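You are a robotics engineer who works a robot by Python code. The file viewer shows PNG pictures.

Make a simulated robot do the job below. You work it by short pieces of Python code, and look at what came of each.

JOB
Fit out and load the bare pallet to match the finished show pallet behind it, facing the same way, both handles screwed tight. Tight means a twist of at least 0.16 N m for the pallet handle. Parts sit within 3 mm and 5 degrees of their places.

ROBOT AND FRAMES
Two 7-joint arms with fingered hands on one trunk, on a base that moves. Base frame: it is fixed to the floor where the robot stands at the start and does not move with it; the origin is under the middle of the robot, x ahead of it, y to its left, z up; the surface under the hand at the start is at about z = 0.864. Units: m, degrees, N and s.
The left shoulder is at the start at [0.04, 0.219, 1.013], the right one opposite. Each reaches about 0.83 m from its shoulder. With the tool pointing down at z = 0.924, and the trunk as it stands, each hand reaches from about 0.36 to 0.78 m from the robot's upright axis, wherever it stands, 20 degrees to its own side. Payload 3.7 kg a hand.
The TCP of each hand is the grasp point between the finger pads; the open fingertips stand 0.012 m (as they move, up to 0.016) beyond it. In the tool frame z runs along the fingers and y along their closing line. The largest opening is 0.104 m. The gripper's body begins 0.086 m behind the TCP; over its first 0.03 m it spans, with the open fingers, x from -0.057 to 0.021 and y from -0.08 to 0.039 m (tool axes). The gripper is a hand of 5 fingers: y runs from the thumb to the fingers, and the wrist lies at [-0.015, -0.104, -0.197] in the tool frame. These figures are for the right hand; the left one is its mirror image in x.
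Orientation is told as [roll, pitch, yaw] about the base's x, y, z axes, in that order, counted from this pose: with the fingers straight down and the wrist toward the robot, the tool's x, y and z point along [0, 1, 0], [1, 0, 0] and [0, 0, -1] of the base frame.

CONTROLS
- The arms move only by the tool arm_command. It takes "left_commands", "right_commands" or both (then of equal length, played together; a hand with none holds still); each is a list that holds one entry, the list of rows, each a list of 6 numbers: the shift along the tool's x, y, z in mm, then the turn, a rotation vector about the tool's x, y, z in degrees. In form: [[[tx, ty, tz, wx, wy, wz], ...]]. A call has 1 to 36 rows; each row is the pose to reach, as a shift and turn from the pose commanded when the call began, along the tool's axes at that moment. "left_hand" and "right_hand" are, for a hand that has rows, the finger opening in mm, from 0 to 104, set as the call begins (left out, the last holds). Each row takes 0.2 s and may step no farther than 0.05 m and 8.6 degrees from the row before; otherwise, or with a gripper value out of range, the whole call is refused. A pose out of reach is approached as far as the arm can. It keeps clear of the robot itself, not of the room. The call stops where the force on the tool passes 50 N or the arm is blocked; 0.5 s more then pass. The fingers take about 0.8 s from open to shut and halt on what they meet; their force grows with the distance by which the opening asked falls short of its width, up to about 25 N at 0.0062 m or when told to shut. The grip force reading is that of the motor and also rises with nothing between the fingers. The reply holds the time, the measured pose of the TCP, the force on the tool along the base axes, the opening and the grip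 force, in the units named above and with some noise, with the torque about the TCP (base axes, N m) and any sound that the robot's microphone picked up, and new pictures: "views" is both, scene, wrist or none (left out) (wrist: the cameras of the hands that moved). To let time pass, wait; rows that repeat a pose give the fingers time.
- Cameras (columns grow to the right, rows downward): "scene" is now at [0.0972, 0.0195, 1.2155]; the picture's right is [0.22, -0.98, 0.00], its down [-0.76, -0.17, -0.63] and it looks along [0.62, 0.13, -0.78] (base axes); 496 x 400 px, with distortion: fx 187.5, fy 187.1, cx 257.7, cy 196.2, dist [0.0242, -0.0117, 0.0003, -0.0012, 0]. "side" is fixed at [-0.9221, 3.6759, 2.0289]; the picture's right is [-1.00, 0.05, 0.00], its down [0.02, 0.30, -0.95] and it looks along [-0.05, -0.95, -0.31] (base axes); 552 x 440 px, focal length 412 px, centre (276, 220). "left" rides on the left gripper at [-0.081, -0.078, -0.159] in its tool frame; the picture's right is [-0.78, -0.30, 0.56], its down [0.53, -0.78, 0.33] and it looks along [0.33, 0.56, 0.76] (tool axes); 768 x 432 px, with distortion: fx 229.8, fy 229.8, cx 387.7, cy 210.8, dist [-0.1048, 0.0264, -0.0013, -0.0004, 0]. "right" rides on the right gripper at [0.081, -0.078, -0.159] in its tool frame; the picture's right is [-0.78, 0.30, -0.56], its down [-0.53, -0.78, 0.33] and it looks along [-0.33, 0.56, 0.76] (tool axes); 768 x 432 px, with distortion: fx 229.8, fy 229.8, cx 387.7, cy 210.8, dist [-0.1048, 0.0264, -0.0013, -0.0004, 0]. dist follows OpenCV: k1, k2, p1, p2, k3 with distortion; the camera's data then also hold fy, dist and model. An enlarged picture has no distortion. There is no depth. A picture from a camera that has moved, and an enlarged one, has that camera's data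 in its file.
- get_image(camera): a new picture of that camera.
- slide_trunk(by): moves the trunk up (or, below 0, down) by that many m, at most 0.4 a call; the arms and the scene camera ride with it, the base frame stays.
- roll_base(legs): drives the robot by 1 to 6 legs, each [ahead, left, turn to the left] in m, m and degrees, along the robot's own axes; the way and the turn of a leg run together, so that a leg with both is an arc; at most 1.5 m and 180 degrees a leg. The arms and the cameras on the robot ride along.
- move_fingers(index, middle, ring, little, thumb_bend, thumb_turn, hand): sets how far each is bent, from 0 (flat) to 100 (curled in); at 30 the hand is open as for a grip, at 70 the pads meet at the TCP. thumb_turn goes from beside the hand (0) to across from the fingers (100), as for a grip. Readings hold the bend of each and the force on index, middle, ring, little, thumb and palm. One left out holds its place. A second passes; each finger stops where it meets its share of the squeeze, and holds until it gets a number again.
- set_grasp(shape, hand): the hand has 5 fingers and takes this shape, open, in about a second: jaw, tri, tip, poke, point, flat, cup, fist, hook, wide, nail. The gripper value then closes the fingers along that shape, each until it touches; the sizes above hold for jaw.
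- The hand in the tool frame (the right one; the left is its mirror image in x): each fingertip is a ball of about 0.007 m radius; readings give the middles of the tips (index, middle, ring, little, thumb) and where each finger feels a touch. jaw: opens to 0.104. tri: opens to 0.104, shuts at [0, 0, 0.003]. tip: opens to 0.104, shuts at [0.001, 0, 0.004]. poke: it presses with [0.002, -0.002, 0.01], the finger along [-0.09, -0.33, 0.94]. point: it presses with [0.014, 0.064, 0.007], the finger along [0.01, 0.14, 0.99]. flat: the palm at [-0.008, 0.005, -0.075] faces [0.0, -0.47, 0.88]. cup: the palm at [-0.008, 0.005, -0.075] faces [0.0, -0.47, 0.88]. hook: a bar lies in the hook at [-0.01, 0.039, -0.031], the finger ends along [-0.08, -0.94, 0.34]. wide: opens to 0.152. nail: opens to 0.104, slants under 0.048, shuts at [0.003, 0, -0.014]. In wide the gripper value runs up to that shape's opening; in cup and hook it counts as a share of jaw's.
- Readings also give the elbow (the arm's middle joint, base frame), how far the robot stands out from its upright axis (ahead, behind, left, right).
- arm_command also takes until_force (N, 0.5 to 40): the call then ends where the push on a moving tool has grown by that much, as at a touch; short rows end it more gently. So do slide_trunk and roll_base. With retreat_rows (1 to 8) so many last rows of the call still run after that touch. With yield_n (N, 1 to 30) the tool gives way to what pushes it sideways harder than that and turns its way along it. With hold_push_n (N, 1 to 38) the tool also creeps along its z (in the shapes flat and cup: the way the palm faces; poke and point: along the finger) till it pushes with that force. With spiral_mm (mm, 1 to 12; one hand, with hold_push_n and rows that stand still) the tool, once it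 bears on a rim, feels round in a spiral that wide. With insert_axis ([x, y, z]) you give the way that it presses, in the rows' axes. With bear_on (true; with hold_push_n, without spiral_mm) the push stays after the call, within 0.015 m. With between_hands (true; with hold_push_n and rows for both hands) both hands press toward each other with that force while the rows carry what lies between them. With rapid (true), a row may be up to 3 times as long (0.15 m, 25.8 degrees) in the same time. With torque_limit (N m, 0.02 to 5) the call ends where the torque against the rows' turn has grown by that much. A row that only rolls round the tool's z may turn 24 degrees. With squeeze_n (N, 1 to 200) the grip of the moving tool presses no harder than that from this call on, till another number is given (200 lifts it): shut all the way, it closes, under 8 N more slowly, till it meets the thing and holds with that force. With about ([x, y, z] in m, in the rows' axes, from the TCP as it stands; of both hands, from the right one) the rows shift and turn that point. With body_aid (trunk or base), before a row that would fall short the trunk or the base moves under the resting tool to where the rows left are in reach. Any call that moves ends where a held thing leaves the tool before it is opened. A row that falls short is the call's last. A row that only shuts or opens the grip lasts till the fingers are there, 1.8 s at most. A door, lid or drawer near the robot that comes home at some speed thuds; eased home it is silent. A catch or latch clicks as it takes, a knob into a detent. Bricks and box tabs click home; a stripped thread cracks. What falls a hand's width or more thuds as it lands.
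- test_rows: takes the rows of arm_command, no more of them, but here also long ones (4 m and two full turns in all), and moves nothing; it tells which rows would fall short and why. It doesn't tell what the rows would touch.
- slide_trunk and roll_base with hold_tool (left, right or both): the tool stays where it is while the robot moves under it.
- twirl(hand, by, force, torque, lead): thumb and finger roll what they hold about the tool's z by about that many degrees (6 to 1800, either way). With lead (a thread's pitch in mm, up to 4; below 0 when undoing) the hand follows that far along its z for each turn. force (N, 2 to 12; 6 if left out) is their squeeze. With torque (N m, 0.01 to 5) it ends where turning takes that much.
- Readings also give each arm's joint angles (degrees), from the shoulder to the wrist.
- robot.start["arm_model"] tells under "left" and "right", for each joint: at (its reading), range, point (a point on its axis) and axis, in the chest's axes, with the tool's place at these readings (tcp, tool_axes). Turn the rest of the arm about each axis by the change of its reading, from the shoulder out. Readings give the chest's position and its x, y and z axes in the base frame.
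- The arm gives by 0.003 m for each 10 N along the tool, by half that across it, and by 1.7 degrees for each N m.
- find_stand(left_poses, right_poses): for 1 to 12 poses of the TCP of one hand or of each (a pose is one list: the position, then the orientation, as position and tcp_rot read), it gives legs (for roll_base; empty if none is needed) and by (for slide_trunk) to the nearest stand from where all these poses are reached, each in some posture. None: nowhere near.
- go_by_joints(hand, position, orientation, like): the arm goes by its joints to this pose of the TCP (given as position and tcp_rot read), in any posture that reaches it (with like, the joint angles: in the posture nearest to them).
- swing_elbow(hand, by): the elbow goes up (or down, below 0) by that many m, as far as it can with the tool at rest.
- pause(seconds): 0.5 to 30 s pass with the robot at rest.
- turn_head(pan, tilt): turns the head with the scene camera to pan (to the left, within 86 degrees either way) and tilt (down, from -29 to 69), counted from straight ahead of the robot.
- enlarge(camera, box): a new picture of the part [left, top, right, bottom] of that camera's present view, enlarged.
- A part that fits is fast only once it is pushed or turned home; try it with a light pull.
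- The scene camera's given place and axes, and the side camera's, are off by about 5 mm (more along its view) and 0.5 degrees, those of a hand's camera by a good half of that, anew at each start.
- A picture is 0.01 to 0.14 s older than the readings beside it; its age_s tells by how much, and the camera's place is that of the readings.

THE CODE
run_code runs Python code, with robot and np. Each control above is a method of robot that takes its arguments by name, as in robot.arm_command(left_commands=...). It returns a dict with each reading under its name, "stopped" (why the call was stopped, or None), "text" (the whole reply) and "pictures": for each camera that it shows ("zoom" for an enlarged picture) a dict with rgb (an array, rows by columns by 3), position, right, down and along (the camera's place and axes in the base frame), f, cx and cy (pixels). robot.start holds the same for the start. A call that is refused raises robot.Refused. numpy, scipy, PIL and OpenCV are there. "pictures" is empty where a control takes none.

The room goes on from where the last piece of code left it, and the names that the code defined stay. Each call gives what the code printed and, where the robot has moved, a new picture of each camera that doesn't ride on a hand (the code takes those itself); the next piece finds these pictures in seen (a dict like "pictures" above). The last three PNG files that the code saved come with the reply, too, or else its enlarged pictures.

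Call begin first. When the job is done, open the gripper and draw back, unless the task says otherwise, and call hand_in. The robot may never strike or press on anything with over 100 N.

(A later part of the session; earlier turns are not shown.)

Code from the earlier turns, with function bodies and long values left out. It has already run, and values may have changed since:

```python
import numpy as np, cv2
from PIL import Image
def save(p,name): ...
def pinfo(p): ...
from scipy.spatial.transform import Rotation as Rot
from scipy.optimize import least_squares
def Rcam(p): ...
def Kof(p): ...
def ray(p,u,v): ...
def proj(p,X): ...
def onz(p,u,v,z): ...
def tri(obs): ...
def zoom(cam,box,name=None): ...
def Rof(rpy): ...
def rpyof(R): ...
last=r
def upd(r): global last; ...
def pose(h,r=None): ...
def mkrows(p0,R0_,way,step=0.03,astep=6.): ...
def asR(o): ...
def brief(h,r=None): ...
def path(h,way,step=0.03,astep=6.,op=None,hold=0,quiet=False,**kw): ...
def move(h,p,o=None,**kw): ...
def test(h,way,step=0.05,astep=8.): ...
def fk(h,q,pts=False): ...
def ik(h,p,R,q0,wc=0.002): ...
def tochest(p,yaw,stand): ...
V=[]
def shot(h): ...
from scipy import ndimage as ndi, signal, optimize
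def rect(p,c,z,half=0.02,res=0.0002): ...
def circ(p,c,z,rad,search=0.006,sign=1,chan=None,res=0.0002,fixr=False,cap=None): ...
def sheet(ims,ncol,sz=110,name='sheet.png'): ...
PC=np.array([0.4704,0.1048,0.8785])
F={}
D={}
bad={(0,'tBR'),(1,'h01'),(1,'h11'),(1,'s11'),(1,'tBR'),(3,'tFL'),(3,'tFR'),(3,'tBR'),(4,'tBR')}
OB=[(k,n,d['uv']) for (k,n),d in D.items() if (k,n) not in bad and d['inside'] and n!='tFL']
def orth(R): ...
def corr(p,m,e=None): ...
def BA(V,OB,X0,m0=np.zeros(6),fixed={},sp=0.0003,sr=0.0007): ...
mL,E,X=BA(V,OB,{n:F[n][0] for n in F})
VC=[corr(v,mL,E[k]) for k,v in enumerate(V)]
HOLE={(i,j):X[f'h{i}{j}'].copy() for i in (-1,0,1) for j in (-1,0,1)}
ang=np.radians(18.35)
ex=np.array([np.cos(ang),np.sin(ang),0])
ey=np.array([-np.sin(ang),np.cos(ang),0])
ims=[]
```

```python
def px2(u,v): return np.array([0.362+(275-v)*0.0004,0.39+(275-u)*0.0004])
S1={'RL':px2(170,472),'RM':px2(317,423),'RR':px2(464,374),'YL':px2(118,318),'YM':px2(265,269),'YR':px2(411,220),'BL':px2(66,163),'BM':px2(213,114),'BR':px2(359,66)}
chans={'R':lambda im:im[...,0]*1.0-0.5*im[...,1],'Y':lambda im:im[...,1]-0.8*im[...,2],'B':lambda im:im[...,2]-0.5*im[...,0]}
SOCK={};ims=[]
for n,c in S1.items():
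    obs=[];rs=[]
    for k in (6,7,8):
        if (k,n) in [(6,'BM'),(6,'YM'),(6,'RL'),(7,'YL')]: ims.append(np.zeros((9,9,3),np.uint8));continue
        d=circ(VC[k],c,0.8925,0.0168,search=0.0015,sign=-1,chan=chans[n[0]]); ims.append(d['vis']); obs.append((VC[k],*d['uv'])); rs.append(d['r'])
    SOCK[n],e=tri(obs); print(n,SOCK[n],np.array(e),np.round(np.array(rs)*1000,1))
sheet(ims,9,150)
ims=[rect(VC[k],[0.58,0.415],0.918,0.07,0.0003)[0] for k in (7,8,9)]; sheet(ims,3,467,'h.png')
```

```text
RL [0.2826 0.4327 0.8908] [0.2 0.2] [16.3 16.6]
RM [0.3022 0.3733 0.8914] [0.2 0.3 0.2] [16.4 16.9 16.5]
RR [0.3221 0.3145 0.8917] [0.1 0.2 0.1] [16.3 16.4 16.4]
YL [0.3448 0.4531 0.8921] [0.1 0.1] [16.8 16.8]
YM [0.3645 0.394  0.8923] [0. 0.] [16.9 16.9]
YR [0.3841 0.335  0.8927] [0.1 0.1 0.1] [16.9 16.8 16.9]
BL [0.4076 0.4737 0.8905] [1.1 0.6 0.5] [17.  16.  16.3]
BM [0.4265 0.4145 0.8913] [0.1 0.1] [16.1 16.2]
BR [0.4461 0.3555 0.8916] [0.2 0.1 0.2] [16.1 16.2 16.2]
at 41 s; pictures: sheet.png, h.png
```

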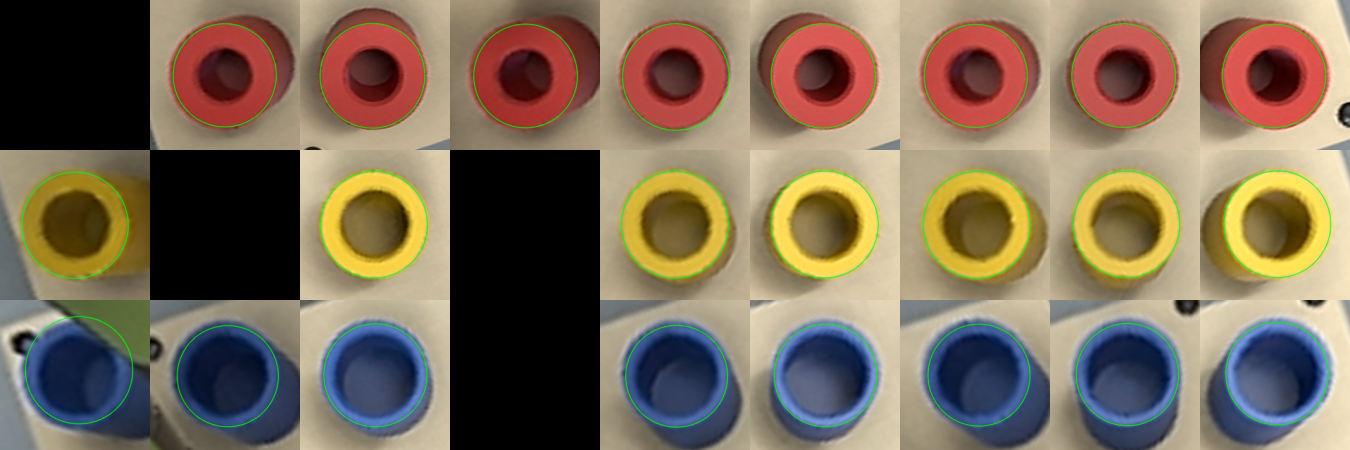

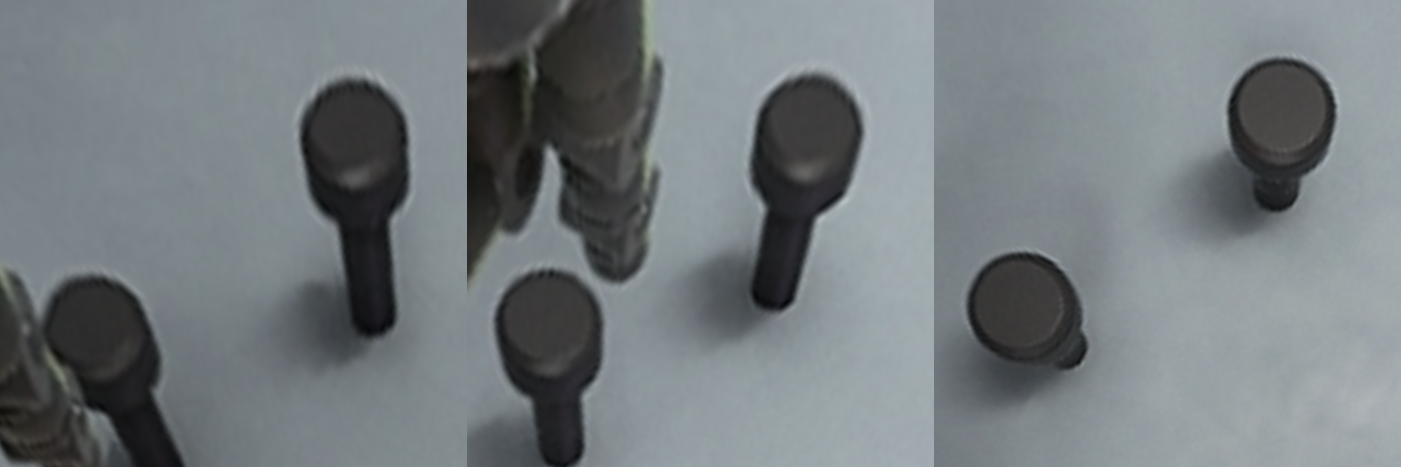

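```python
# regular-grid fit of the socket tray
A=[];B=[]
for n,c in SOCK.items():
    if n=='BL': continue
    i='RYB'.index(n[0])-1; j=1-'LMR'.index(n[1]); A+=[[1,0,i,-j],[0,1,j,i]]; B+=list(c[:2])
s=np.linalg.lstsq(np.array(A,float),np.array(B),rcond=None)[0]; print(s,np.hypot(*s[2:]),np.degrees(np.arctan2(s[3],s[2])))
SOCK['BL']=np.array([s[0]+s[2]-s[3],s[1]+s[2]+s[3],0.892]); print(SOCK['BL'])
def err(h,p,o):
    p0,R0_=pose(h); return (np.array(p)-p0)*1000,np.degrees(Rot.from_matrix(asR(o)@R0_.T).as_rotvec())
def settle(h,p,o,tol=0.35,atol=0.25,n=4,verbose=True,**kw):
    for i in range(n):
        e,a=err(h,p,o)
        if np.abs(e[:2]).max()<tol and abs(e[2])<2*tol and np.abs(a[:2]).max()<atol and abs(a[2])<1: break
        move(h,p,o,hold=1,quiet=True,**kw)
    e,a=err(h,p,o)
    if verbose: print('settle',i,e.round(2),a.round(2))
YAW=-25
r=upd(robot.set_grasp(shape='tri',hand='left'))
c=SOCK['RR']
print(test('left',[([c[0],c[1],0.99],YAW),([c[0],c[1],0.885],YAW),([c[0],c[1],0.95],YAW),([*HOLE[-1,-1][:2],0.95],YAW),([*HOLE[-1,-1][:2],0.885],YAW)]))
path('left',[([c[0],c[1],0.99],YAW),([c[0],c[1],0.925],YAW)],op=50,hold=1)
settle('left',[c[0],c[1],0.925],YAW)
print(last['left_fingertips'],last['left_joint angles'])
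v=shot('left'); save(v,'v.png'); z=zoom('left',[330,200,530,360],'z')
vc=corr(v,mL); print(circ(vc,c,0.8915,0.0165,search=0.003,sign=-1,chan=chans['R'])['C'],c)
```

```text
[0.3641 0.3942 0.0605 0.0205] 0.0638448768997315 18.685273563798024
[0.4042 0.4751 0.892 ]
every row is in reach
left fingertips at the last pose, as now bent (base frame): [[0.473, -0.017, 0.882], [0.477, 0.0, 0.881], [0.43, 0.04, 0.941], [0.433, 0.051, 0.948], [0.371, 0.04, 0.884]]
left t 45.2 p [0.318, 0.3143, 0.9255] [-0.1, 0.4, -24.9] F [0.6, 0.8, -0.4] T [0.02, 0.01, 0.02] op 0.0482 g 0.1 stop: None
settle 3 [-0.33  0.17 -0.5 ] [-0.04 -0.09 -0.2 ]
[[-0.0086, 0.0319, 0.0041], [0.0095, 0.0325, 0.0033], [0.025, -0.0068, -0.055], [0.0369, -0.0083, -0.0611], [-0.0006, -0.0335, 0.003]] [44.2, 90.1, -59.5, 128.4, 67.5, -42.8, 21.2]
[0.324  0.3131 0.8915] [0.3221 0.3145 0.8917]
at 48 s; pictures: scene, side, v.png, z.png
```

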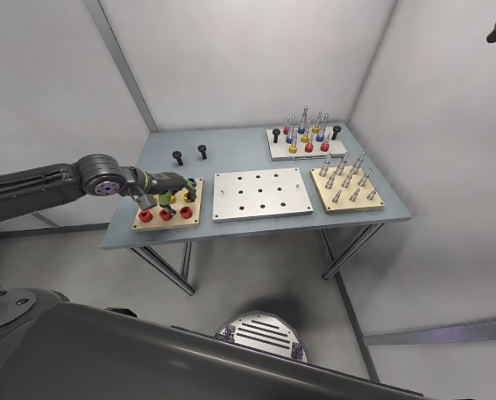

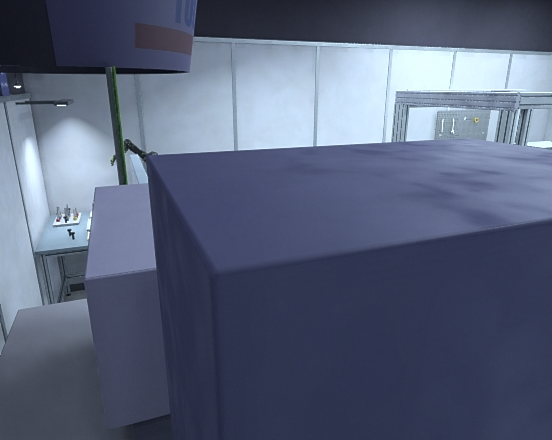

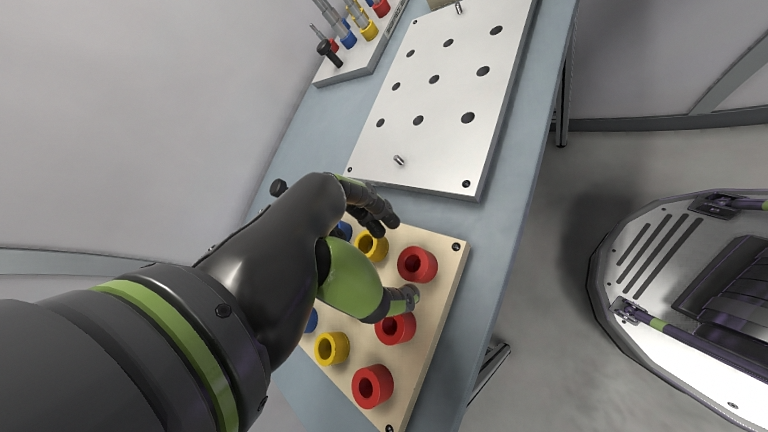

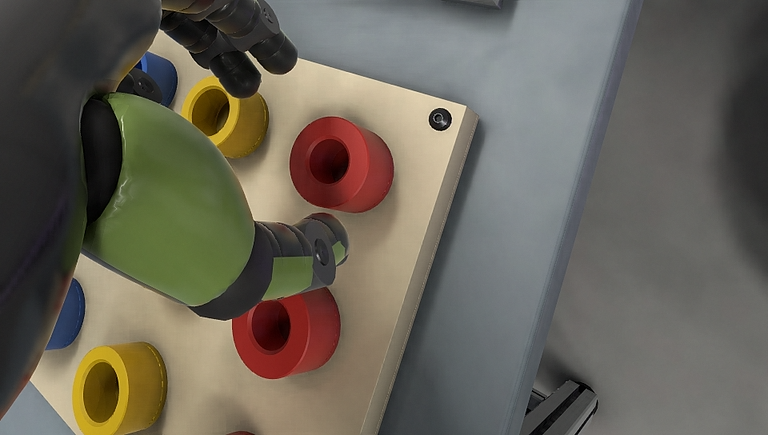

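```python
SOCK['BL']=np.array([0.4070,0.4736,0.8913])
MAP={}
for n in X: MAP[n]=dict(c=X[n].copy(),r=0.008 if n[0]=='h' else 0.0043,sign=1,chan=None)
srad={'R':0.0164,'Y':0.0168,'B':0.0162}
for n in SOCK: MAP[n]=dict(c=SOCK[n].copy(),r=srad[n[0]],sign=-1,chan=chans[n[0]])
handpoly={'left':np.array([[0,290],[150,255],[190,255],[300,168],[345,170],[395,190],[410,235],[385,265],[430,285],[440,345],[380,335],[325,320],[280,380],[262,432],[0,432]],np.float32)}
def detect(vc,h,search=0.004,names=None):
    out={}
    for n,f in MAP.items():
        if names is not None and n not in names: continue
        c=f['c']; dv=c-vc['position']
        if np.dot(dv,vc['along'])/np.linalg.norm(dv)<0.45: continue
        ring=proj(vc,[c+f['r']*np.array([np.cos(t),np.sin(t),0]) for t in np.linspace(0,6.28,9)])
        if ring[:,0].min()<4 or ring[:,0].max()>763 or ring[:,1].min()<4 or ring[:,1].max()>427: continue
        if sum(cv2.pointPolygonTest(handpoly[h],(float(u),float(w)),False)>0 for u,w in ring)>2: continue
        d=circ(vc,c,c[2],f['r'],search=search,sign=f['sign'],chan=f['chan'])
        if d['inside'] and abs(d['r']-f['r'])<0.0006 and d['score']>1.0: out[n]=d
    return out
def locate(v,m,verbose=True,search=0.004):
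    h=v['h']; vc=corr(v,m); det=detect(vc,h,search)
    ns=list(det); P=np.array([MAP[n]['c'] for n in ns]); U=np.array([det[n]['uv'] for n in ns])
    f=lambda e:np.r_[(proj(corr(v,m,e),P)-U).ravel()/0.2,e[:3]/0.003,e[3:]/0.005]
    s=least_squares(f,np.zeros(6),loss='cauchy',f_scale=1.5,x_scale=0.001); e=s.x
    s=least_squares(f,least_squares(f,np.zeros(6),loss='soft_l1',x_scale=0.001).x,loss='cauchy',f_scale=1.5,x_scale=0.001); e=s.x
    res=np.linalg.norm(s.fun[:-6].reshape(-1,2),axis=1)*0.2
    vl=corr(v,m,e); p,R=v['tcp']; dR=Rot.from_rotvec(e[3:]).as_matrix()
    pm=vl['position']+dR@(p-vc['position']); vl['tcpm']=(pm,dR@R); vl['det']=det; vl['off']=pm-p; vl['dR']=dR
    if verbose: print('loc n',len(ns),'med',np.median(res).round(2),'out',[n for n,x in zip(ns,res) if x>0.6],'tcp off mm',((pm-p)*1000).round(2),'rot',np.degrees(e[3:]).round(2))
    return vl
vl=locate(v,mL); print({n:round(d['score'],1) for n,d in vl['det'].items()}); print(v['tcp'][0],vl['tcpm'][0])
for k in range(9): locate(V[k],mL)
```

```text
loc n 15 med 0.1 out [] tcp off mm [-1.62  1.41 -1.11] rot [-0.06  0.01  0.03]
{'h-1-1': np.float64(4.0), 'h-10': np.float64(4.1), 'h-11': np.float64(4.5), 'h0-1': np.float64(3.6), 'h00': np.float64(3.7), 'h01': np.float64(4.0), 'h1-1': np.float64(3.2), 'h10': np.float64(3.5), 'h11': np.float64(3.5), 's-11': np.float64(5.4), 's1-1': np.float64(3.2), 'tFR': np.float64(5.0), 'RL': np.float64(2.0), 'RR': np.float64(1.5), 'YL': np.float64(2.0)}
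[0.3224 0.3143 0.9255] [0.3208 0.3157 0.9244]
loc n 17 med 0.08 out [] tcp off mm [-0.81  0.11 -0.7 ] rot [-0.11  0.04 -0.05]
loc n 11 med 0.08 out [] tcp off mm [-0.08 -0.14  0.22] rot [ 0.04 -0.   -0.08]
loc n 13 med 0.07 out [] tcp off mm [ 0.64 -0.04 -0.46] rot [-0.04 -0.01  0.04]
loc n 12 med 0.1 out [] tcp off mm [ 0.39  0.24 -0.03] rot [0.03 0.05 0.07]
loc n 17 med 0.1 out ['RR'] tcp off mm [-0.54  0.26  0.29] rot [ 0.03 -0.05  0.06]
loc n 14 med 0.06 out [] tcp off mm [ 0.26 -0.31  0.32] rot [-0.04  0.05  0.02]
loc n 18 med 0.06 out [] tcp off mm [1.04 0.81 0.44] rot [ 0.05 -0.08 -0.  ]
loc n 15 med 0.06 out [] tcp off mm [-0.57 -0.97  0.4 ] rot [ 0.08 -0.07 -0.04]
loc n 20 med 0.08 out [] tcp off mm [-0.11  0.74 -0.87] rot [0.05 0.03 0.01]
at 48 s; pictures: none, as the robot has not moved
```

```python
for i in range(3):
    upd(robot.pause(seconds=1.0)); v=shot('left'); vl=locate(v,mL); print(v['tcp'][0],vl['tcpm'][0],last['chest position'],last['robot x, y, heading'])
off=vl['off']
tgt=np.array([c[0],c[1],0.905])
settle('left',tgt-off,YAW,step=0.01)
v=shot('left'); vl=locate(v,mL); print(vl['tcpm'][0],rpyof(vl['tcpm'][1]))
z=zoom('left',[350,215,478,335],'z')
p,R=vl['tcpm']; zc=corr(z,mL); im=z['rgb'].copy()
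for t in np.array(last['left_fingertips'])[[0,1,4]]:
    P=pose('left')[0]+pose('left')[1]@t; uv=proj(zc,P)[0]; rr=0.007*z['f']/np.dot(P-zc['position'],zc['along'])
    cv2.circle(im,(int(uv[0]*16),int(uv[1]*16)),int(rr*16),(255,0,255),1,cv2.LINE_AA,4)
Image.fromarray(im).save('z.png')
```

```text
loc n 16 med 0.11 out [] tcp off mm [ 0.19 -0.03 -0.6 ] rot [-0.02 -0.06  0.05]
[0.3222 0.3141 0.9245] [0.3224 0.3141 0.9239] [-0.0595, 0.001, 1.1918] [-0.0599, 0.0006, -0.0]
loc n 16 med 0.1 out [] tcp off mm [ 0.2   0.06 -0.64] rot [-0.02 -0.05  0.04]
[0.3223 0.3141 0.9246] [0.3225 0.3142 0.924 ] [-0.0595, 0.001, 1.1918] [-0.0599, 0.0006, -0.0]
loc n 16 med 0.1 out [] tcp off mm [ 0.19  0.03 -0.65] rot [-0.01 -0.05  0.05]
[0.3223 0.3141 0.9246] [0.3225 0.3141 0.9239] [-0.0595, 0.001, 1.1918] [-0.0599, 0.0006, -0.0]
settle 2 [ 0.09  0.35 -0.05] [0.  0.  0.2]
loc n 14 med 0.11 out [] tcp off mm [-0.53 -0.04 -0.32] rot [-0.12 -0.12 -0.  ]
[0.3213 0.3141 0.9054] [ -0.054   -0.1585 -25.2003]
at 52 s; pictures: scene, side, z.png
```

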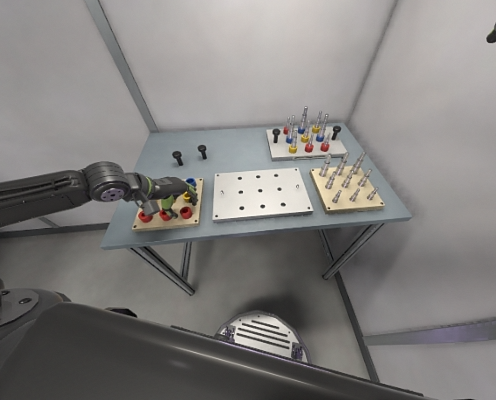

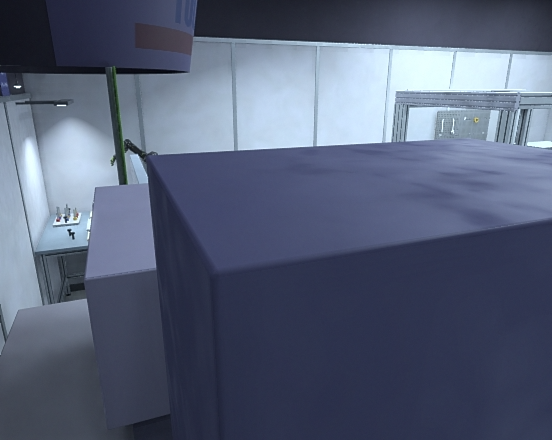

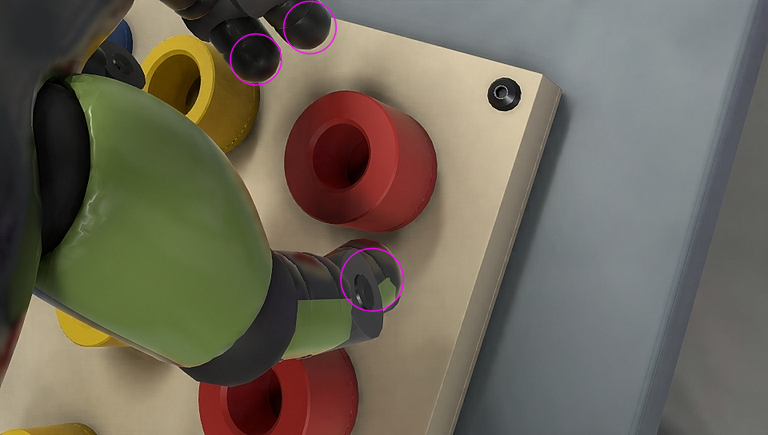

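```python
def still(t=0.7): return upd(robot.pause(seconds=t))
def fine(h,p,o,tol=0.35,n=3,verbose=True,**kw):
    for i in range(n+1):
        e,a=err(h,p,o)
        if i==n or (np.abs(e[:2]).max()<tol and abs(e[2])<2*tol and np.abs(a[:2]).max()<0.25 and abs(a[2])<1): break
        move(h,p,o,hold=2,quiet=True,**kw); still(0.5)
    if verbose: print('fine',i,e.round(2),a.round(2))
def grip(h,op,n=4,**kw):
    a={h+'_commands':[[[0,0,0,0,0,0]]*n],h+'_hand':float(op)}
    r=upd(robot.arm_command(**a,**kw)); brief(h); print('   fing',r[h+'_finger forces'],[r[h+'_fingertips'][i] for i in (0,1,4)]); return r
move('left',[c[0],c[1],0.886],YAW,step=0.006,hold=1,until_force=4); still()
fine('left',[c[0],c[1],0.886],YAW); brief('left')
grip('left',0,squeeze_n=10); still(); brief('left')
v=shot('left'); vl=locate(v,mL); print(vl['tcpm'][0]); z=zoom('left',[350,215,478,335],'z')
```

```text
left t 53.2 p [0.3225, 0.315, 0.8866] [0.0, 0.1, -24.8] F [-0.6, 0.4, -0.1] T [-0.01, 0.04, 0.01] op 0.0482 g 0.0 stop: None
fine 2 [-0.33 -0.23  0.  ] [0.18 0.14 0.  ]
left t 57.1 p [0.3224, 0.3147, 0.886] [-0.1, -0.2, -25.0] F [0.5, 0.8, -0.4] T [-0.04, 0.05, 0.0] op 0.0482 g 0.1 stop: None
left t 59.0 p [0.3224, 0.3147, 0.8859] [-0.1, -0.2, -25.0] F [0.2, 0.6, -0.6] T [0.03, 0.0, -0.03] op 0.0269 g 8.4 stop: None
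   fing [3.5, 3.9, 0.0, 0.1, 7.1, 0.1] [[-0.0085, 0.0195, 0.0039], [0.0084, 0.0212, 0.0042], [-0.0001, -0.0211, 0.0032]]
left t 59.7 p [0.3224, 0.3147, 0.8859] [-0.1, -0.2, -25.0] F [0.5, 0.5, -0.1] T [0.01, 0.01, -0.01] op 0.0274 g 9.8 stop: None
loc n 12 med 0.12 out [] tcp off mm [-0.42 -0.03  0.24] rot [ 0.   -0.02  0.02]
[0.322  0.3147 0.8861]
at 60 s; pictures: scene, side, z.png
```

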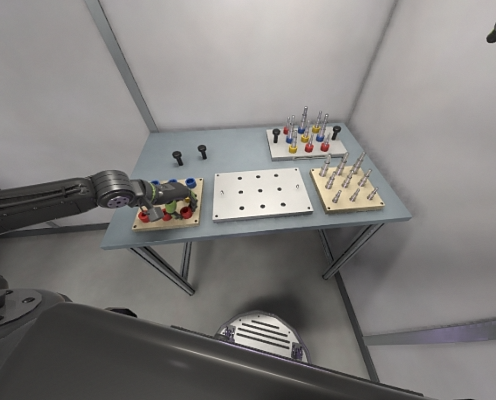

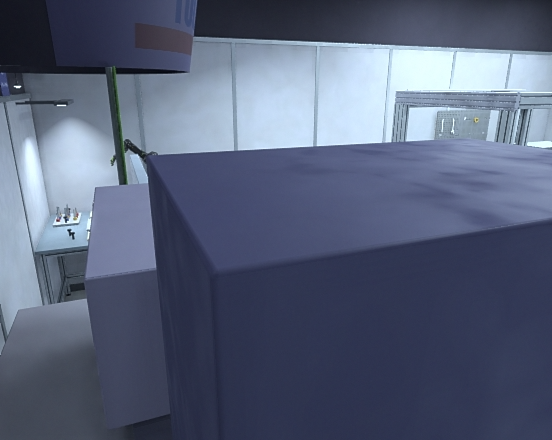

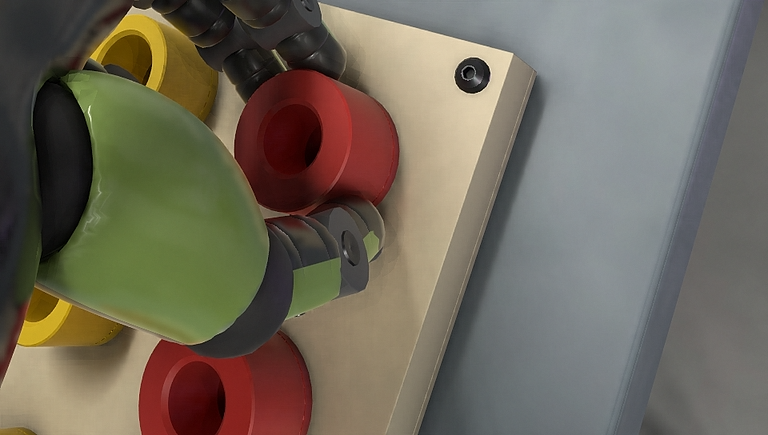

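```python
def inhand(vl,col,guess_tool,z=None):
    # top circle of the held socket, fitted in a level plane at the expected height
    p,R=vl['tcpm']; g=p+R@guess_tool
    src=vl if z is None else z
    d=circ(src,g,g[2],srad[col],search=0.002,sign=-1,chan=chans[col],res=0.0001 if z is not None else 0.0002)
    return R.T@(d['C']-p),d
def zoomloc(h,vl,m,box,name=None):
    z=zoom(h,box,name); zc=dict(z)
    for k in ('position','right','down','along'): zc[k]=vl[k]
    return zc
ZB=[350,215,478,335]
zc=dict(z,**{k:vl[k] for k in ('position','right','down','along')})
g0=vl['tcpm'][1].T@(c-vl['tcpm'][0]); print(g0*1000)
t0,d0=inhand(vl,'R',g0,zc); print(t0*1000,d0['r'])
move('left',[c[0],c[1],0.906],YAW,step=0.004,until_force=6)
move('left',[c[0],c[1],0.94],YAW,step=0.015); still(); brief('left')
del MAP['RR']
v=shot('left'); vl=locate(v,mL); zc=zoomloc('left',vl,mL,ZB,'z')
t1,d1=inhand(vl,'R',g0,zc); print(t1*1000,d1['r'])
sheet([d0['vis'],d1['vis']],2,400)
S=robot.get_image(camera='scene')['pictures']['scene']; u=proj(S,pose('left')[0])[0]; zoom('scene',[u[0]-35,u[1]-25,u[0]+35,u[1]+31],'s');
```

```text
[-0.1426  0.1884 -5.555 ]
[-0.054   1.3164 -5.551 ] 0.01657340598654425
left t 61.2 p [0.3224, 0.3125, 0.9059] [0.0, -0.2, -25.0] F [0.3, -0.2, 0.1] T [0.0, -0.01, 0.01] op 0.0264 g 10.1 stop: None
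left t 62.4 p [0.3215, 0.3154, 0.9395] [0.3, 0.2, -25.1] F [-0.3, -0.4, -0.7] T [-0.02, 0.01, 0.02] op 0.0255 g 10.1 stop: None
left t 63.1 p [0.3216, 0.3155, 0.9393] [0.3, 0.2, -25.1] F [0.5, 0.5, 0.3] T [-0.01, 0.01, -0.03] op 0.0255 g 10.1 stop: None
loc n 15 med 0.13 out [] tcp off mm [-1.05 -0.54 -0.35] rot [-0.01 -0.1   0.13]
[ 1.7725  2.0038 -5.5473] 0.016301233616634887
at 63 s; pictures: scene, side, z.png, sheet.png, s.png
```

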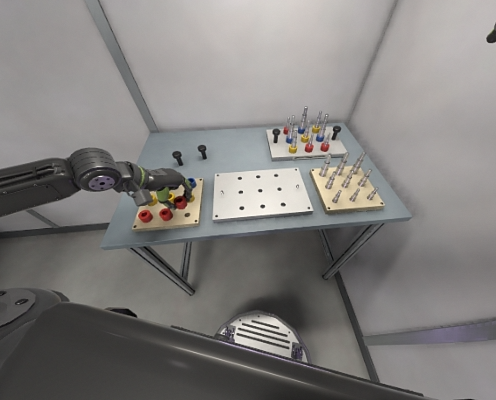

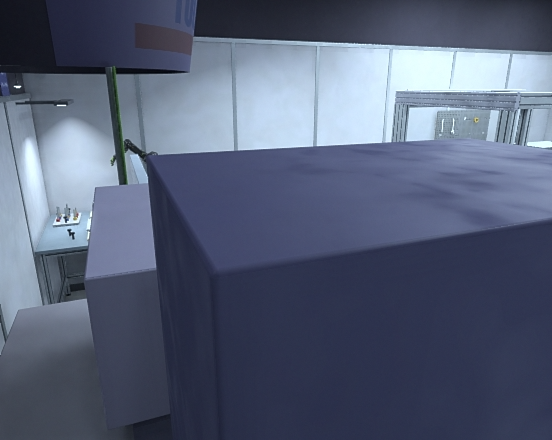

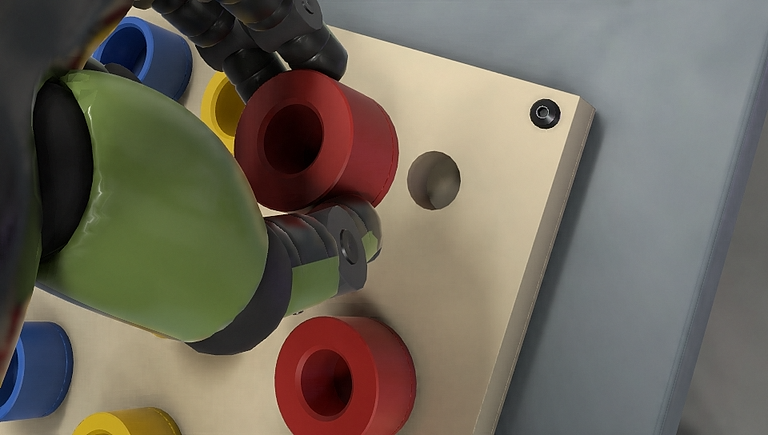

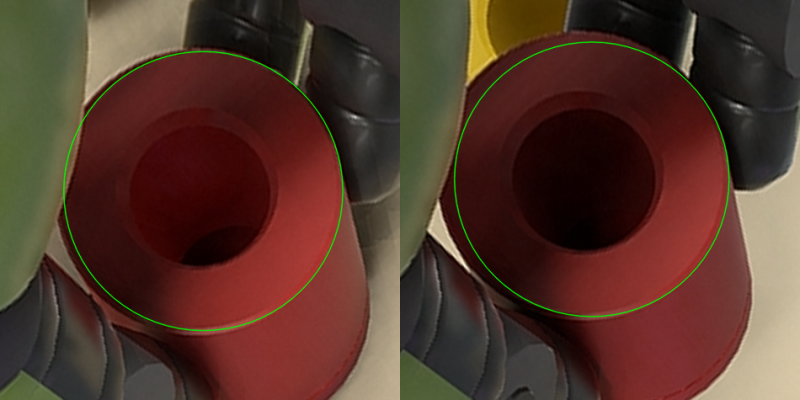

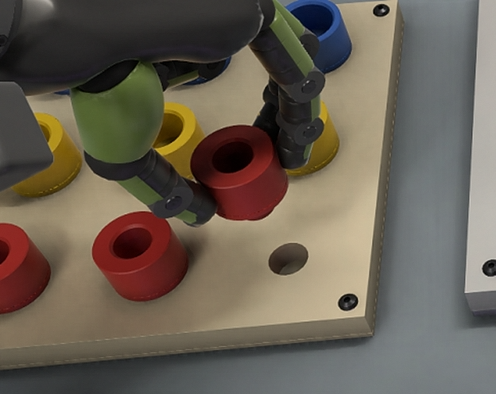

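```python
dh=circ(zc,c,0.8695,0.008,search=0.002,res=0.0001); print('tray hole',dh['C'],dh['r'],c)
def servo(h,m,p,o,tol=0.35,n=3):
    p=np.array(p); 
    for i in range(n+1):
        v=shot(h); vl=locate(v,m,verbose=False); e=(p-vl['tcpm'][0])*1000
        a=np.degrees(Rot.from_matrix(asR(o)@vl['tcpm'][1].T).as_rotvec())
        if i==n or (np.abs(e[:2]).max()<tol and abs(e[2])<1.2 and np.abs(a[:2]).max()<0.45): break
        move(h,p-vl['off'],vl['dR'].T@asR(o),hold=2,quiet=True); still(0.6)
    print('servo',i,'err',e.round(2),a.round(2),'off',(vl['off']*1000).round(2),'n',len(vl['det']))
    return vl
H=HOLE[-1,-1]; Rg=asR(YAW); tp=H-Rg@g0; 
path('left',[([c[0],c[1],0.96],YAW),([tp[0],tp[1],0.96],YAW),([tp[0],tp[1],0.91],YAW)],step=0.02,hold=1); still()
vl=servo('left',mL,[tp[0],tp[1],0.908],YAW)
zc=zoomloc('left',vl,mL,ZB,'z')
S=robot.get_image(camera='scene')['pictures']['scene']; u=proj(S,pose('left')[0])[0]; zoom('scene',[u[0]-35,u[1]-25,u[0]+35,u[1]+31],'s');
```

```text
tray hole [0.3209 0.314  0.8695] 0.008511883305654744 [0.3221 0.3145 0.8917]
left t 68.2 p [0.4285, 0.0147, 0.9102] [-0.1, 0.0, -24.9] F [-0.9, 0.2, -0.3] T [0.02, -0.01, 0.02] op 0.0258 g 10.1 stop: None
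servo 3 err [ 0.62 -0.92 -1.32] [-0.03 -0.05  0.55] off [-1.09  0.01  1.32] n 3
at 73 s; pictures: scene, side, z.png, s.png
```

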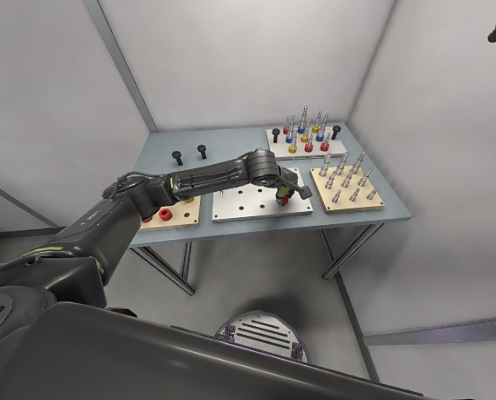

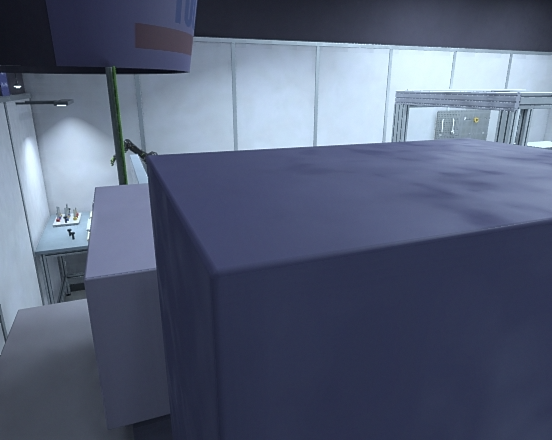

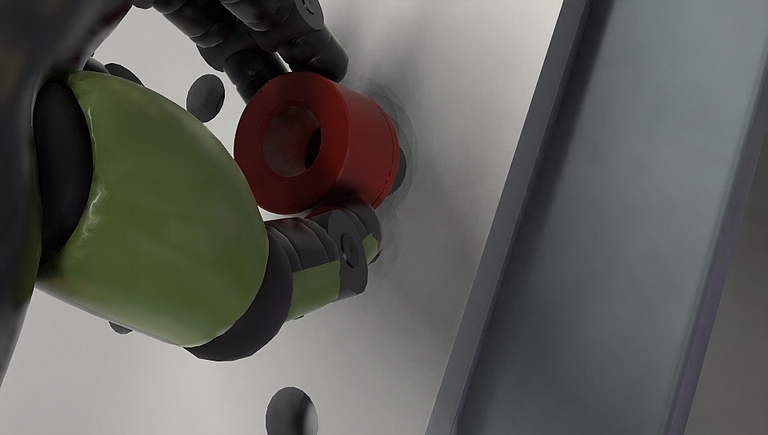

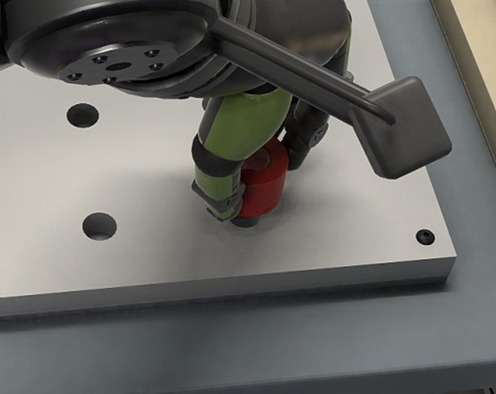

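```python
def showdet(vl,name='v.png'):
    im=vl['rgb'].copy()
    for n,f in MAP.items():
        if np.dot(f['c']-vl['position'],vl['along'])/np.linalg.norm(f['c']-vl['position'])<0.45: continue
        uv=proj(vl,f['c'])[0]; cv2.circle(im,(int(uv[0]),int(uv[1])),2,(0,255,0) if n in vl['det'] else (255,0,255),-1)
    Image.fromarray(im).save(name)
still(); v=shot('left'); vl=locate(v,mL); showdet(vl); brief('left'); print(tp,{n:(d['C']-MAP[n]['c'])*1000 for n,d in vl['det'].items()})
```

```text
loc n 3 med 0.06 out [] tcp off mm [-1.13 -0.06  1.36] rot [ 0.08 -0.08  0.05]
left t 73.7 p [0.4277, 0.0149, 0.908] [-0.1, 0.1, -25.6] F [-0.2, 0.6, -0.5] T [0.0, 0.02, 0.0] op 0.0276 g 10.4 stop: None
[0.4272 0.0141 0.8688] {'h-11': array([ 0.8008, -1.1767,  0.    ]), 'h01': array([ 0.1   , -1.6716,  0.    ]), 's-1-1': array([0.3385, 0.304 , 0.    ])}
at 74 s; pictures: scene, side, v.png
```

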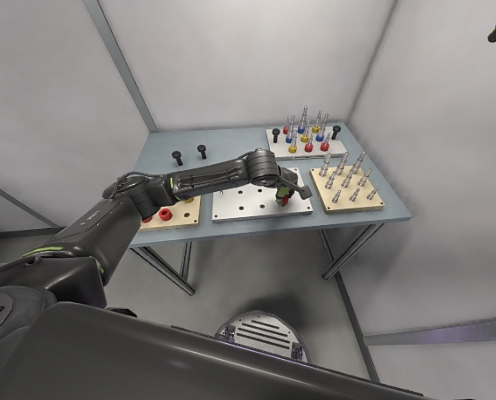

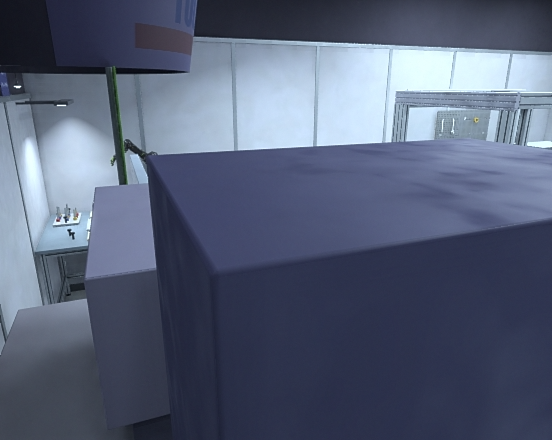

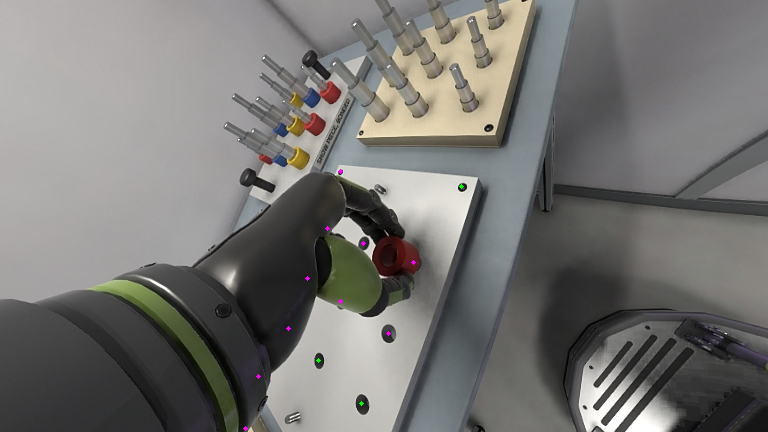

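```python
tr=np.array([0.4280,0.0141])
move('left',[*tr,0.903],YAW,step=0.002,until_force=4,hold=2); still(0.5); brief('left')
move('left',[*tr,0.886],YAW,step=0.002,until_force=4); print(last['text'][-300:]); still(0.5); brief('left')
z=zoom('left',ZB,'z')
```

```text
left t 74.9 p [0.4279, 0.0129, 0.9038] [-0.1, 0.1, -25.1] F [0.5, 0.0, -0.2] T [0.01, 0.01, -0.02] op 0.0263 g 10.0 stop: None
left t 75.4 p [0.428, 0.013, 0.9039] [-0.1, 0.1, -25.1] F [0.2, -1.0, -0.7] T [0.01, 0.02, -0.01] op 0.0263 g 9.8 stop: None
left t 77.9 p [0.4258, 0.0135, 0.8894] [-0.2, 0.2, -24.5] F [0.5, -1.6, 1.2] T [-0.01, -0.01, -0.02] op 0.0261 g 9.8 stop: stopped in row 9 (left hand): the force on the tool changed by as much as was asked; the commanded pose now lies on the row's line, as far along as the tool got
-0.0576, -0.0003, 1.1921]
chest axes: [[1.0, -0.0002, -0.0022], [0.0002, 1.0, 0.0011], [0.0022, -0.0011, 1.0]]
head pan, tilt: [12.4, 51.0]
stopped in row 9 (left hand): the force on the tool changed by as much as was asked; the commanded pose now lies on the row's line, as far along as the tool got
left t 78.4 p [0.4258, 0.0135, 0.8894] [-0.2, 0.2, -24.5] F [0.8, -2.2, 0.6] T [-0.02, 0.0, -0.01] op 0.0261 g 9.6 stop: None
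at 78 s; pictures: scene, side, z.png
```

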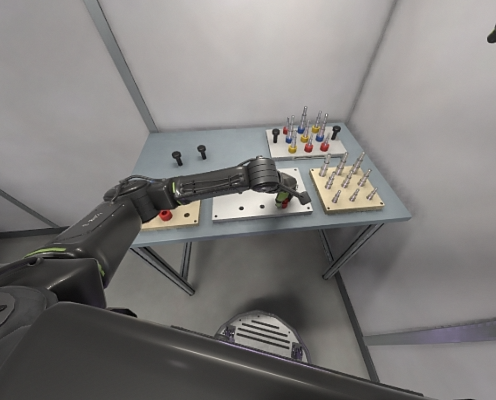

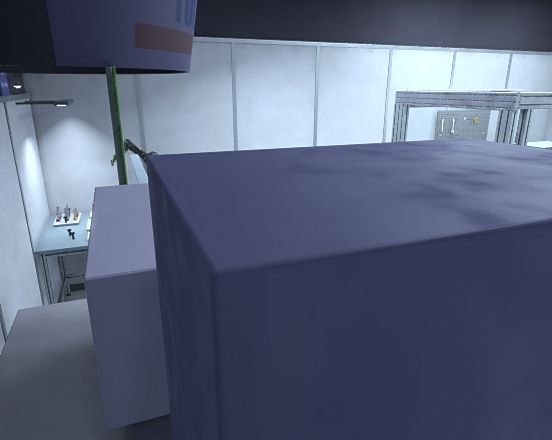

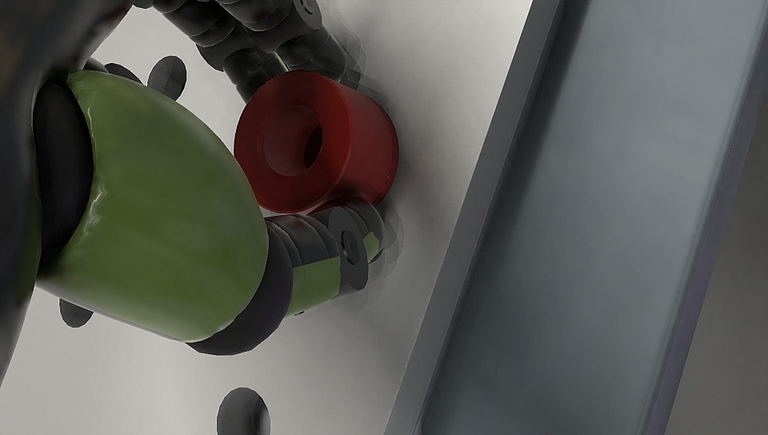

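```python
p,R=pose('left')
r=move('left',p+[0,-0.0003,-0.004],R,step=0.001,until_force=8); print([l for l in r['text'].split('\n') if 'sound' in l or 'hear' in l]); still(0.5); brief('left')
grip('left',48); p,R=pose('left')
move('left',[p[0],p[1],0.915],YAW,step=0.006); move('left',[0.42,0.10,0.98],YAW); still()
del MAP['h-1-1']
v=shot('left'); vl=locate(v,mL); 
d=circ(vl,HOLE[-1,-1],0.896,0.0164,search=0.003,sign=-1,chan=chans['R']); print(d['C'],HOLE[-1,-1])
S=robot.get_image(camera='scene')['pictures']['scene']; u=proj(S,HOLE[-1,-1])[0]; zoom('scene',[u[0]-35,u[1]-25,u[0]+35,u[1]+31],'s');
u=proj(vl,HOLE[-1,-1])[0]; zoom('left',[u[0]-64,u[1]-36,u[0]+64,u[1]+36],'z');
```

```text
left t 79.8 p [0.4263, 0.0138, 0.8881] [-0.1, 0.0, -24.5] F [-0.2, -1.2, 6.1] T [-0.01, -0.03, -0.04] op 0.0263 g 10.0 stop: None
[]
left t 80.3 p [0.4262, 0.0137, 0.888] [-0.1, 0.0, -24.6] F [0.3, -1.2, 4.9] T [-0.02, 0.0, -0.04] op 0.0267 g 10.2 stop: None
left t 82.9 p [0.4259, 0.0137, 0.8884] [-0.1, 0.1, -24.6] F [-1.0, 1.0, -0.5] T [0.0, 0.0, -0.02] op 0.0483 g 0.0 stop: None
   fing [0.0, 0.1, 0.0, 0.1, 0.0, 0.0] [[-0.0092, 0.0307, 0.0037], [0.0085, 0.031, 0.0036], [-0.0005, -0.0317, 0.003]]
left t 84.5 p [0.4268, 0.0147, 0.9118] [0.1, 0.1, -25.1] F [-0.2, 0.1, 0.1] T [-0.02, 0.0, 0.0] op 0.0483 g 0.0 stop: None
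left t 85.9 p [0.42, 0.1, 0.9791] [0.0, 0.1, -25.1] F [-0.6, 0.4, -0.3] T [0.01, 0.02, 0.0] op 0.0483 g 0.0 stop: None
loc n 9 med 0.1 out [] tcp off mm [-0.43 -0.53  0.12] rot [-0.   -0.    0.01]
[0.4276 0.0143 0.896 ] [0.4273 0.0139 0.8743]
at 87 s; pictures: scene, side, s.png, z.png
```

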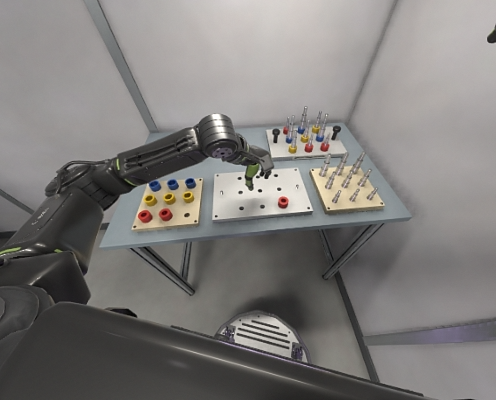

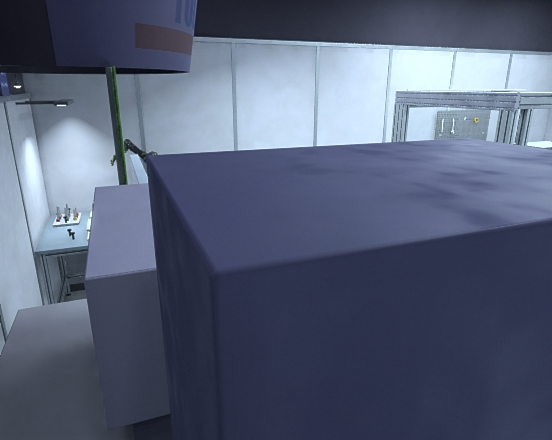

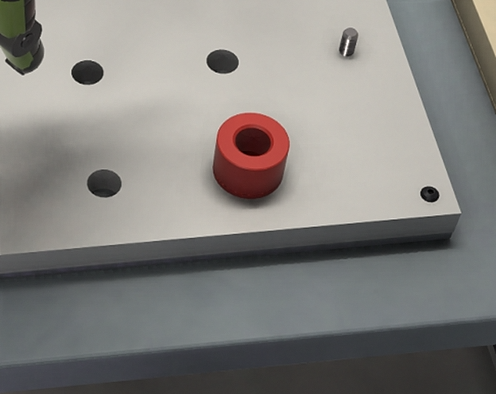

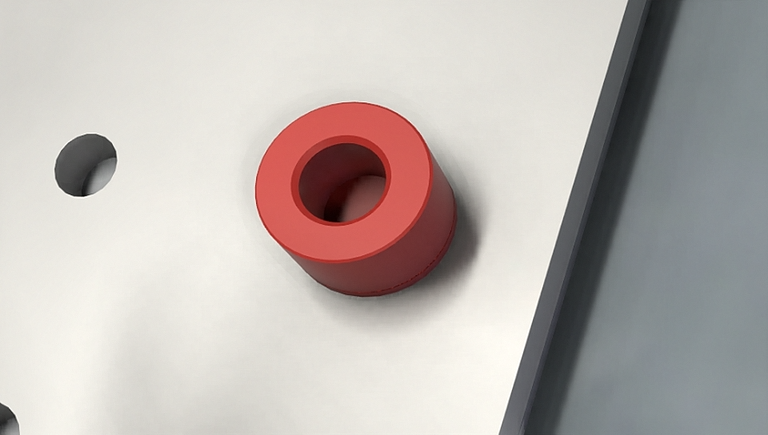

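```python
MAP['P-1-1']=dict(c=np.array([*HOLE[-1,-1][:2],0.8955]),r=srad['R'],sign=-1,chan=chans['R'])
def sounds(r):
    s=[l for l in r['text'].split('\n') if any(w in l.lower() for w in ('sound','hear','click','thud','crack'))]
    if s: print('SOUND',s)
def pick_socket(n):
    c=SOCK[n]; p,R=pose('left')
    path('left',[([p[0],p[1],max(p[2],0.95)],YAW),([c[0],c[1],0.95],YAW),([c[0],c[1],0.91],YAW)],step=0.025,op=50,hold=1,quiet=True); still(0.6)
    fine('left',[c[0],c[1],0.906],YAW,tol=0.8,n=2)
    r=move('left',[c[0],c[1],0.886],YAW,step=0.004,hold=2,until_force=4,quiet=True); assert not r['stopped']; still(0.5)
    fine('left',[c[0],c[1],0.886],YAW,tol=0.5,n=2)
    r=grip('left',0,squeeze_n=10); still(0.5); pg=pose('left')[0]
    assert 0.022<last['left_opening']<0.031 and min(np.array(last['left_finger forces'])[[0,1,4]])>1
    r=move('left',[pg[0],pg[1],0.904],YAW,step=0.003,until_force=8,quiet=True); assert not r['stopped']
    r=move('left',[pg[0],pg[1],0.955],YAW,step=0.015,quiet=True); sounds(r)
    MAP.pop(n,None)
    return pg-c
def place_socket(key,dg,col):
    H=HOLE[key]; t=H[:2]+dg[:2]+OFFP; p,R=pose('left')
    path('left',[([t[0],t[1],0.955],YAW),([t[0],t[1],0.915],YAW)],step=0.02,hold=1,quiet=True); still(0.6)
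    fine('left',[*t,0.906],YAW,tol=0.5,n=3)
    z=zoom('left',ZB); IMS.append(z['rgb'])
    r=move('left',[*t,0.885],YAW,step=0.0015,until_force=4); sounds(r); still(0.5)
    p,R=pose('left'); print('   rel to hole',((p-H)*1000).round(1),last['left_force'])
    return p[2]<0.8915
def release_socket(key,col):
    p,R=pose('left')
    r=move('left',p+[0,0,-0.004],R,step=0.001,until_force=7); sounds(r)
    z=zoom('left',ZB); IMS.append(z['rgb'])
    grip('left',48); p,R=pose('left')
    move('left',[p[0],p[1],0.91],YAW,step=0.006,quiet=True); move('left',[p[0],p[1],0.955],YAW,step=0.02,quiet=True)
    MAP.pop(f'h{key[0]}{key[1]}',None); MAP[f'P{key[0]}{key[1]}']=dict(c=np.array([*HOLE[key][:2],0.8955]),r=srad[col],sign=-1,chan=chans[col])
def flush(name='m.png',nc=2):
    ims=[cv2.resize(i,(576,326),interpolation=cv2.INTER_AREA) for i in IMS]
    while len(ims)%nc: ims.append(np.zeros_like(ims[0]))
    Image.fromarray(np.vstack([np.hstack(ims[i:i+nc]) for i in range(0,len(ims),nc)])).save(name); IMS.clear()
IMS=[]; OFFP=np.array([-0.0007,-0.0002])
dg=pick_socket('RM'); print(dg)
ok=place_socket((-1,0),dg,'R'); print(ok)
if ok: release_socket((-1,0),'R')
flush()
```

```text
fine 2 [-0.97 -1.18 -1.5 ] [-0.22 -0.23  0.2 ]
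fine 1 [-0.17 -0.28 -0.4 ] [ 0.01 -0.22 -0.2 ]
left t 99.2 p [0.3025, 0.374, 0.8867] [-0.1, 0.1, -24.8] F [0.8, -0.1, 0.5] T [-0.02, -0.04, -0.01] op 0.0267 g 7.9 stop: None
   fing [3.4, 4.6, 0.0, 0.0, 7.3, 0.0] [[-0.0087, 0.0201, 0.0046], [0.0086, 0.0205, 0.0043], [-0.0006, -0.0218, 0.0028]]
[ 0.0002  0.0008 -0.0051]
fine 3 [-0.75 -1.05 -0.9 ] [-0.18 -0.14  0.2 ]
left t 115.7 p [0.4046, 0.081, 0.8896] [0.1, 0.2, -24.8] F [0.1, -0.4, 1.0] T [-0.08, -0.02, -0.02] op 0.0285 g 10.3 stop: stopped in row 15 (left hand): the force on the tool changed by as much as was asked; the commanded pose now lies on the row's line, as far along as the tool got
   rel to hole [-0.7  0.6 15.5] [0.7, -1.0, 1.1]
True
left t 117.2 p [0.4055, 0.0816, 0.8893] [0.1, 0.0, -24.8] F [-0.9, 0.2, 7.0] T [0.02, 0.01, 0.02] op 0.0282 g 9.7 stop: None
left t 119.9 p [0.406, 0.0808, 0.8898] [0.1, 0.0, -24.8] F [0.4, -0.3, 0.1] T [0.0, 0.02, 0.01] op 0.0482 g 0.0 stop: None
   fing [0.0, 0.0, 0.0, 0.0, 0.0, 0.1] [[-0.0086, 0.0311, 0.0035], [0.0085, 0.0316, 0.0038], [-0.0003, -0.0322, 0.003]]
at 122 s; pictures: scene, side, m.png
```

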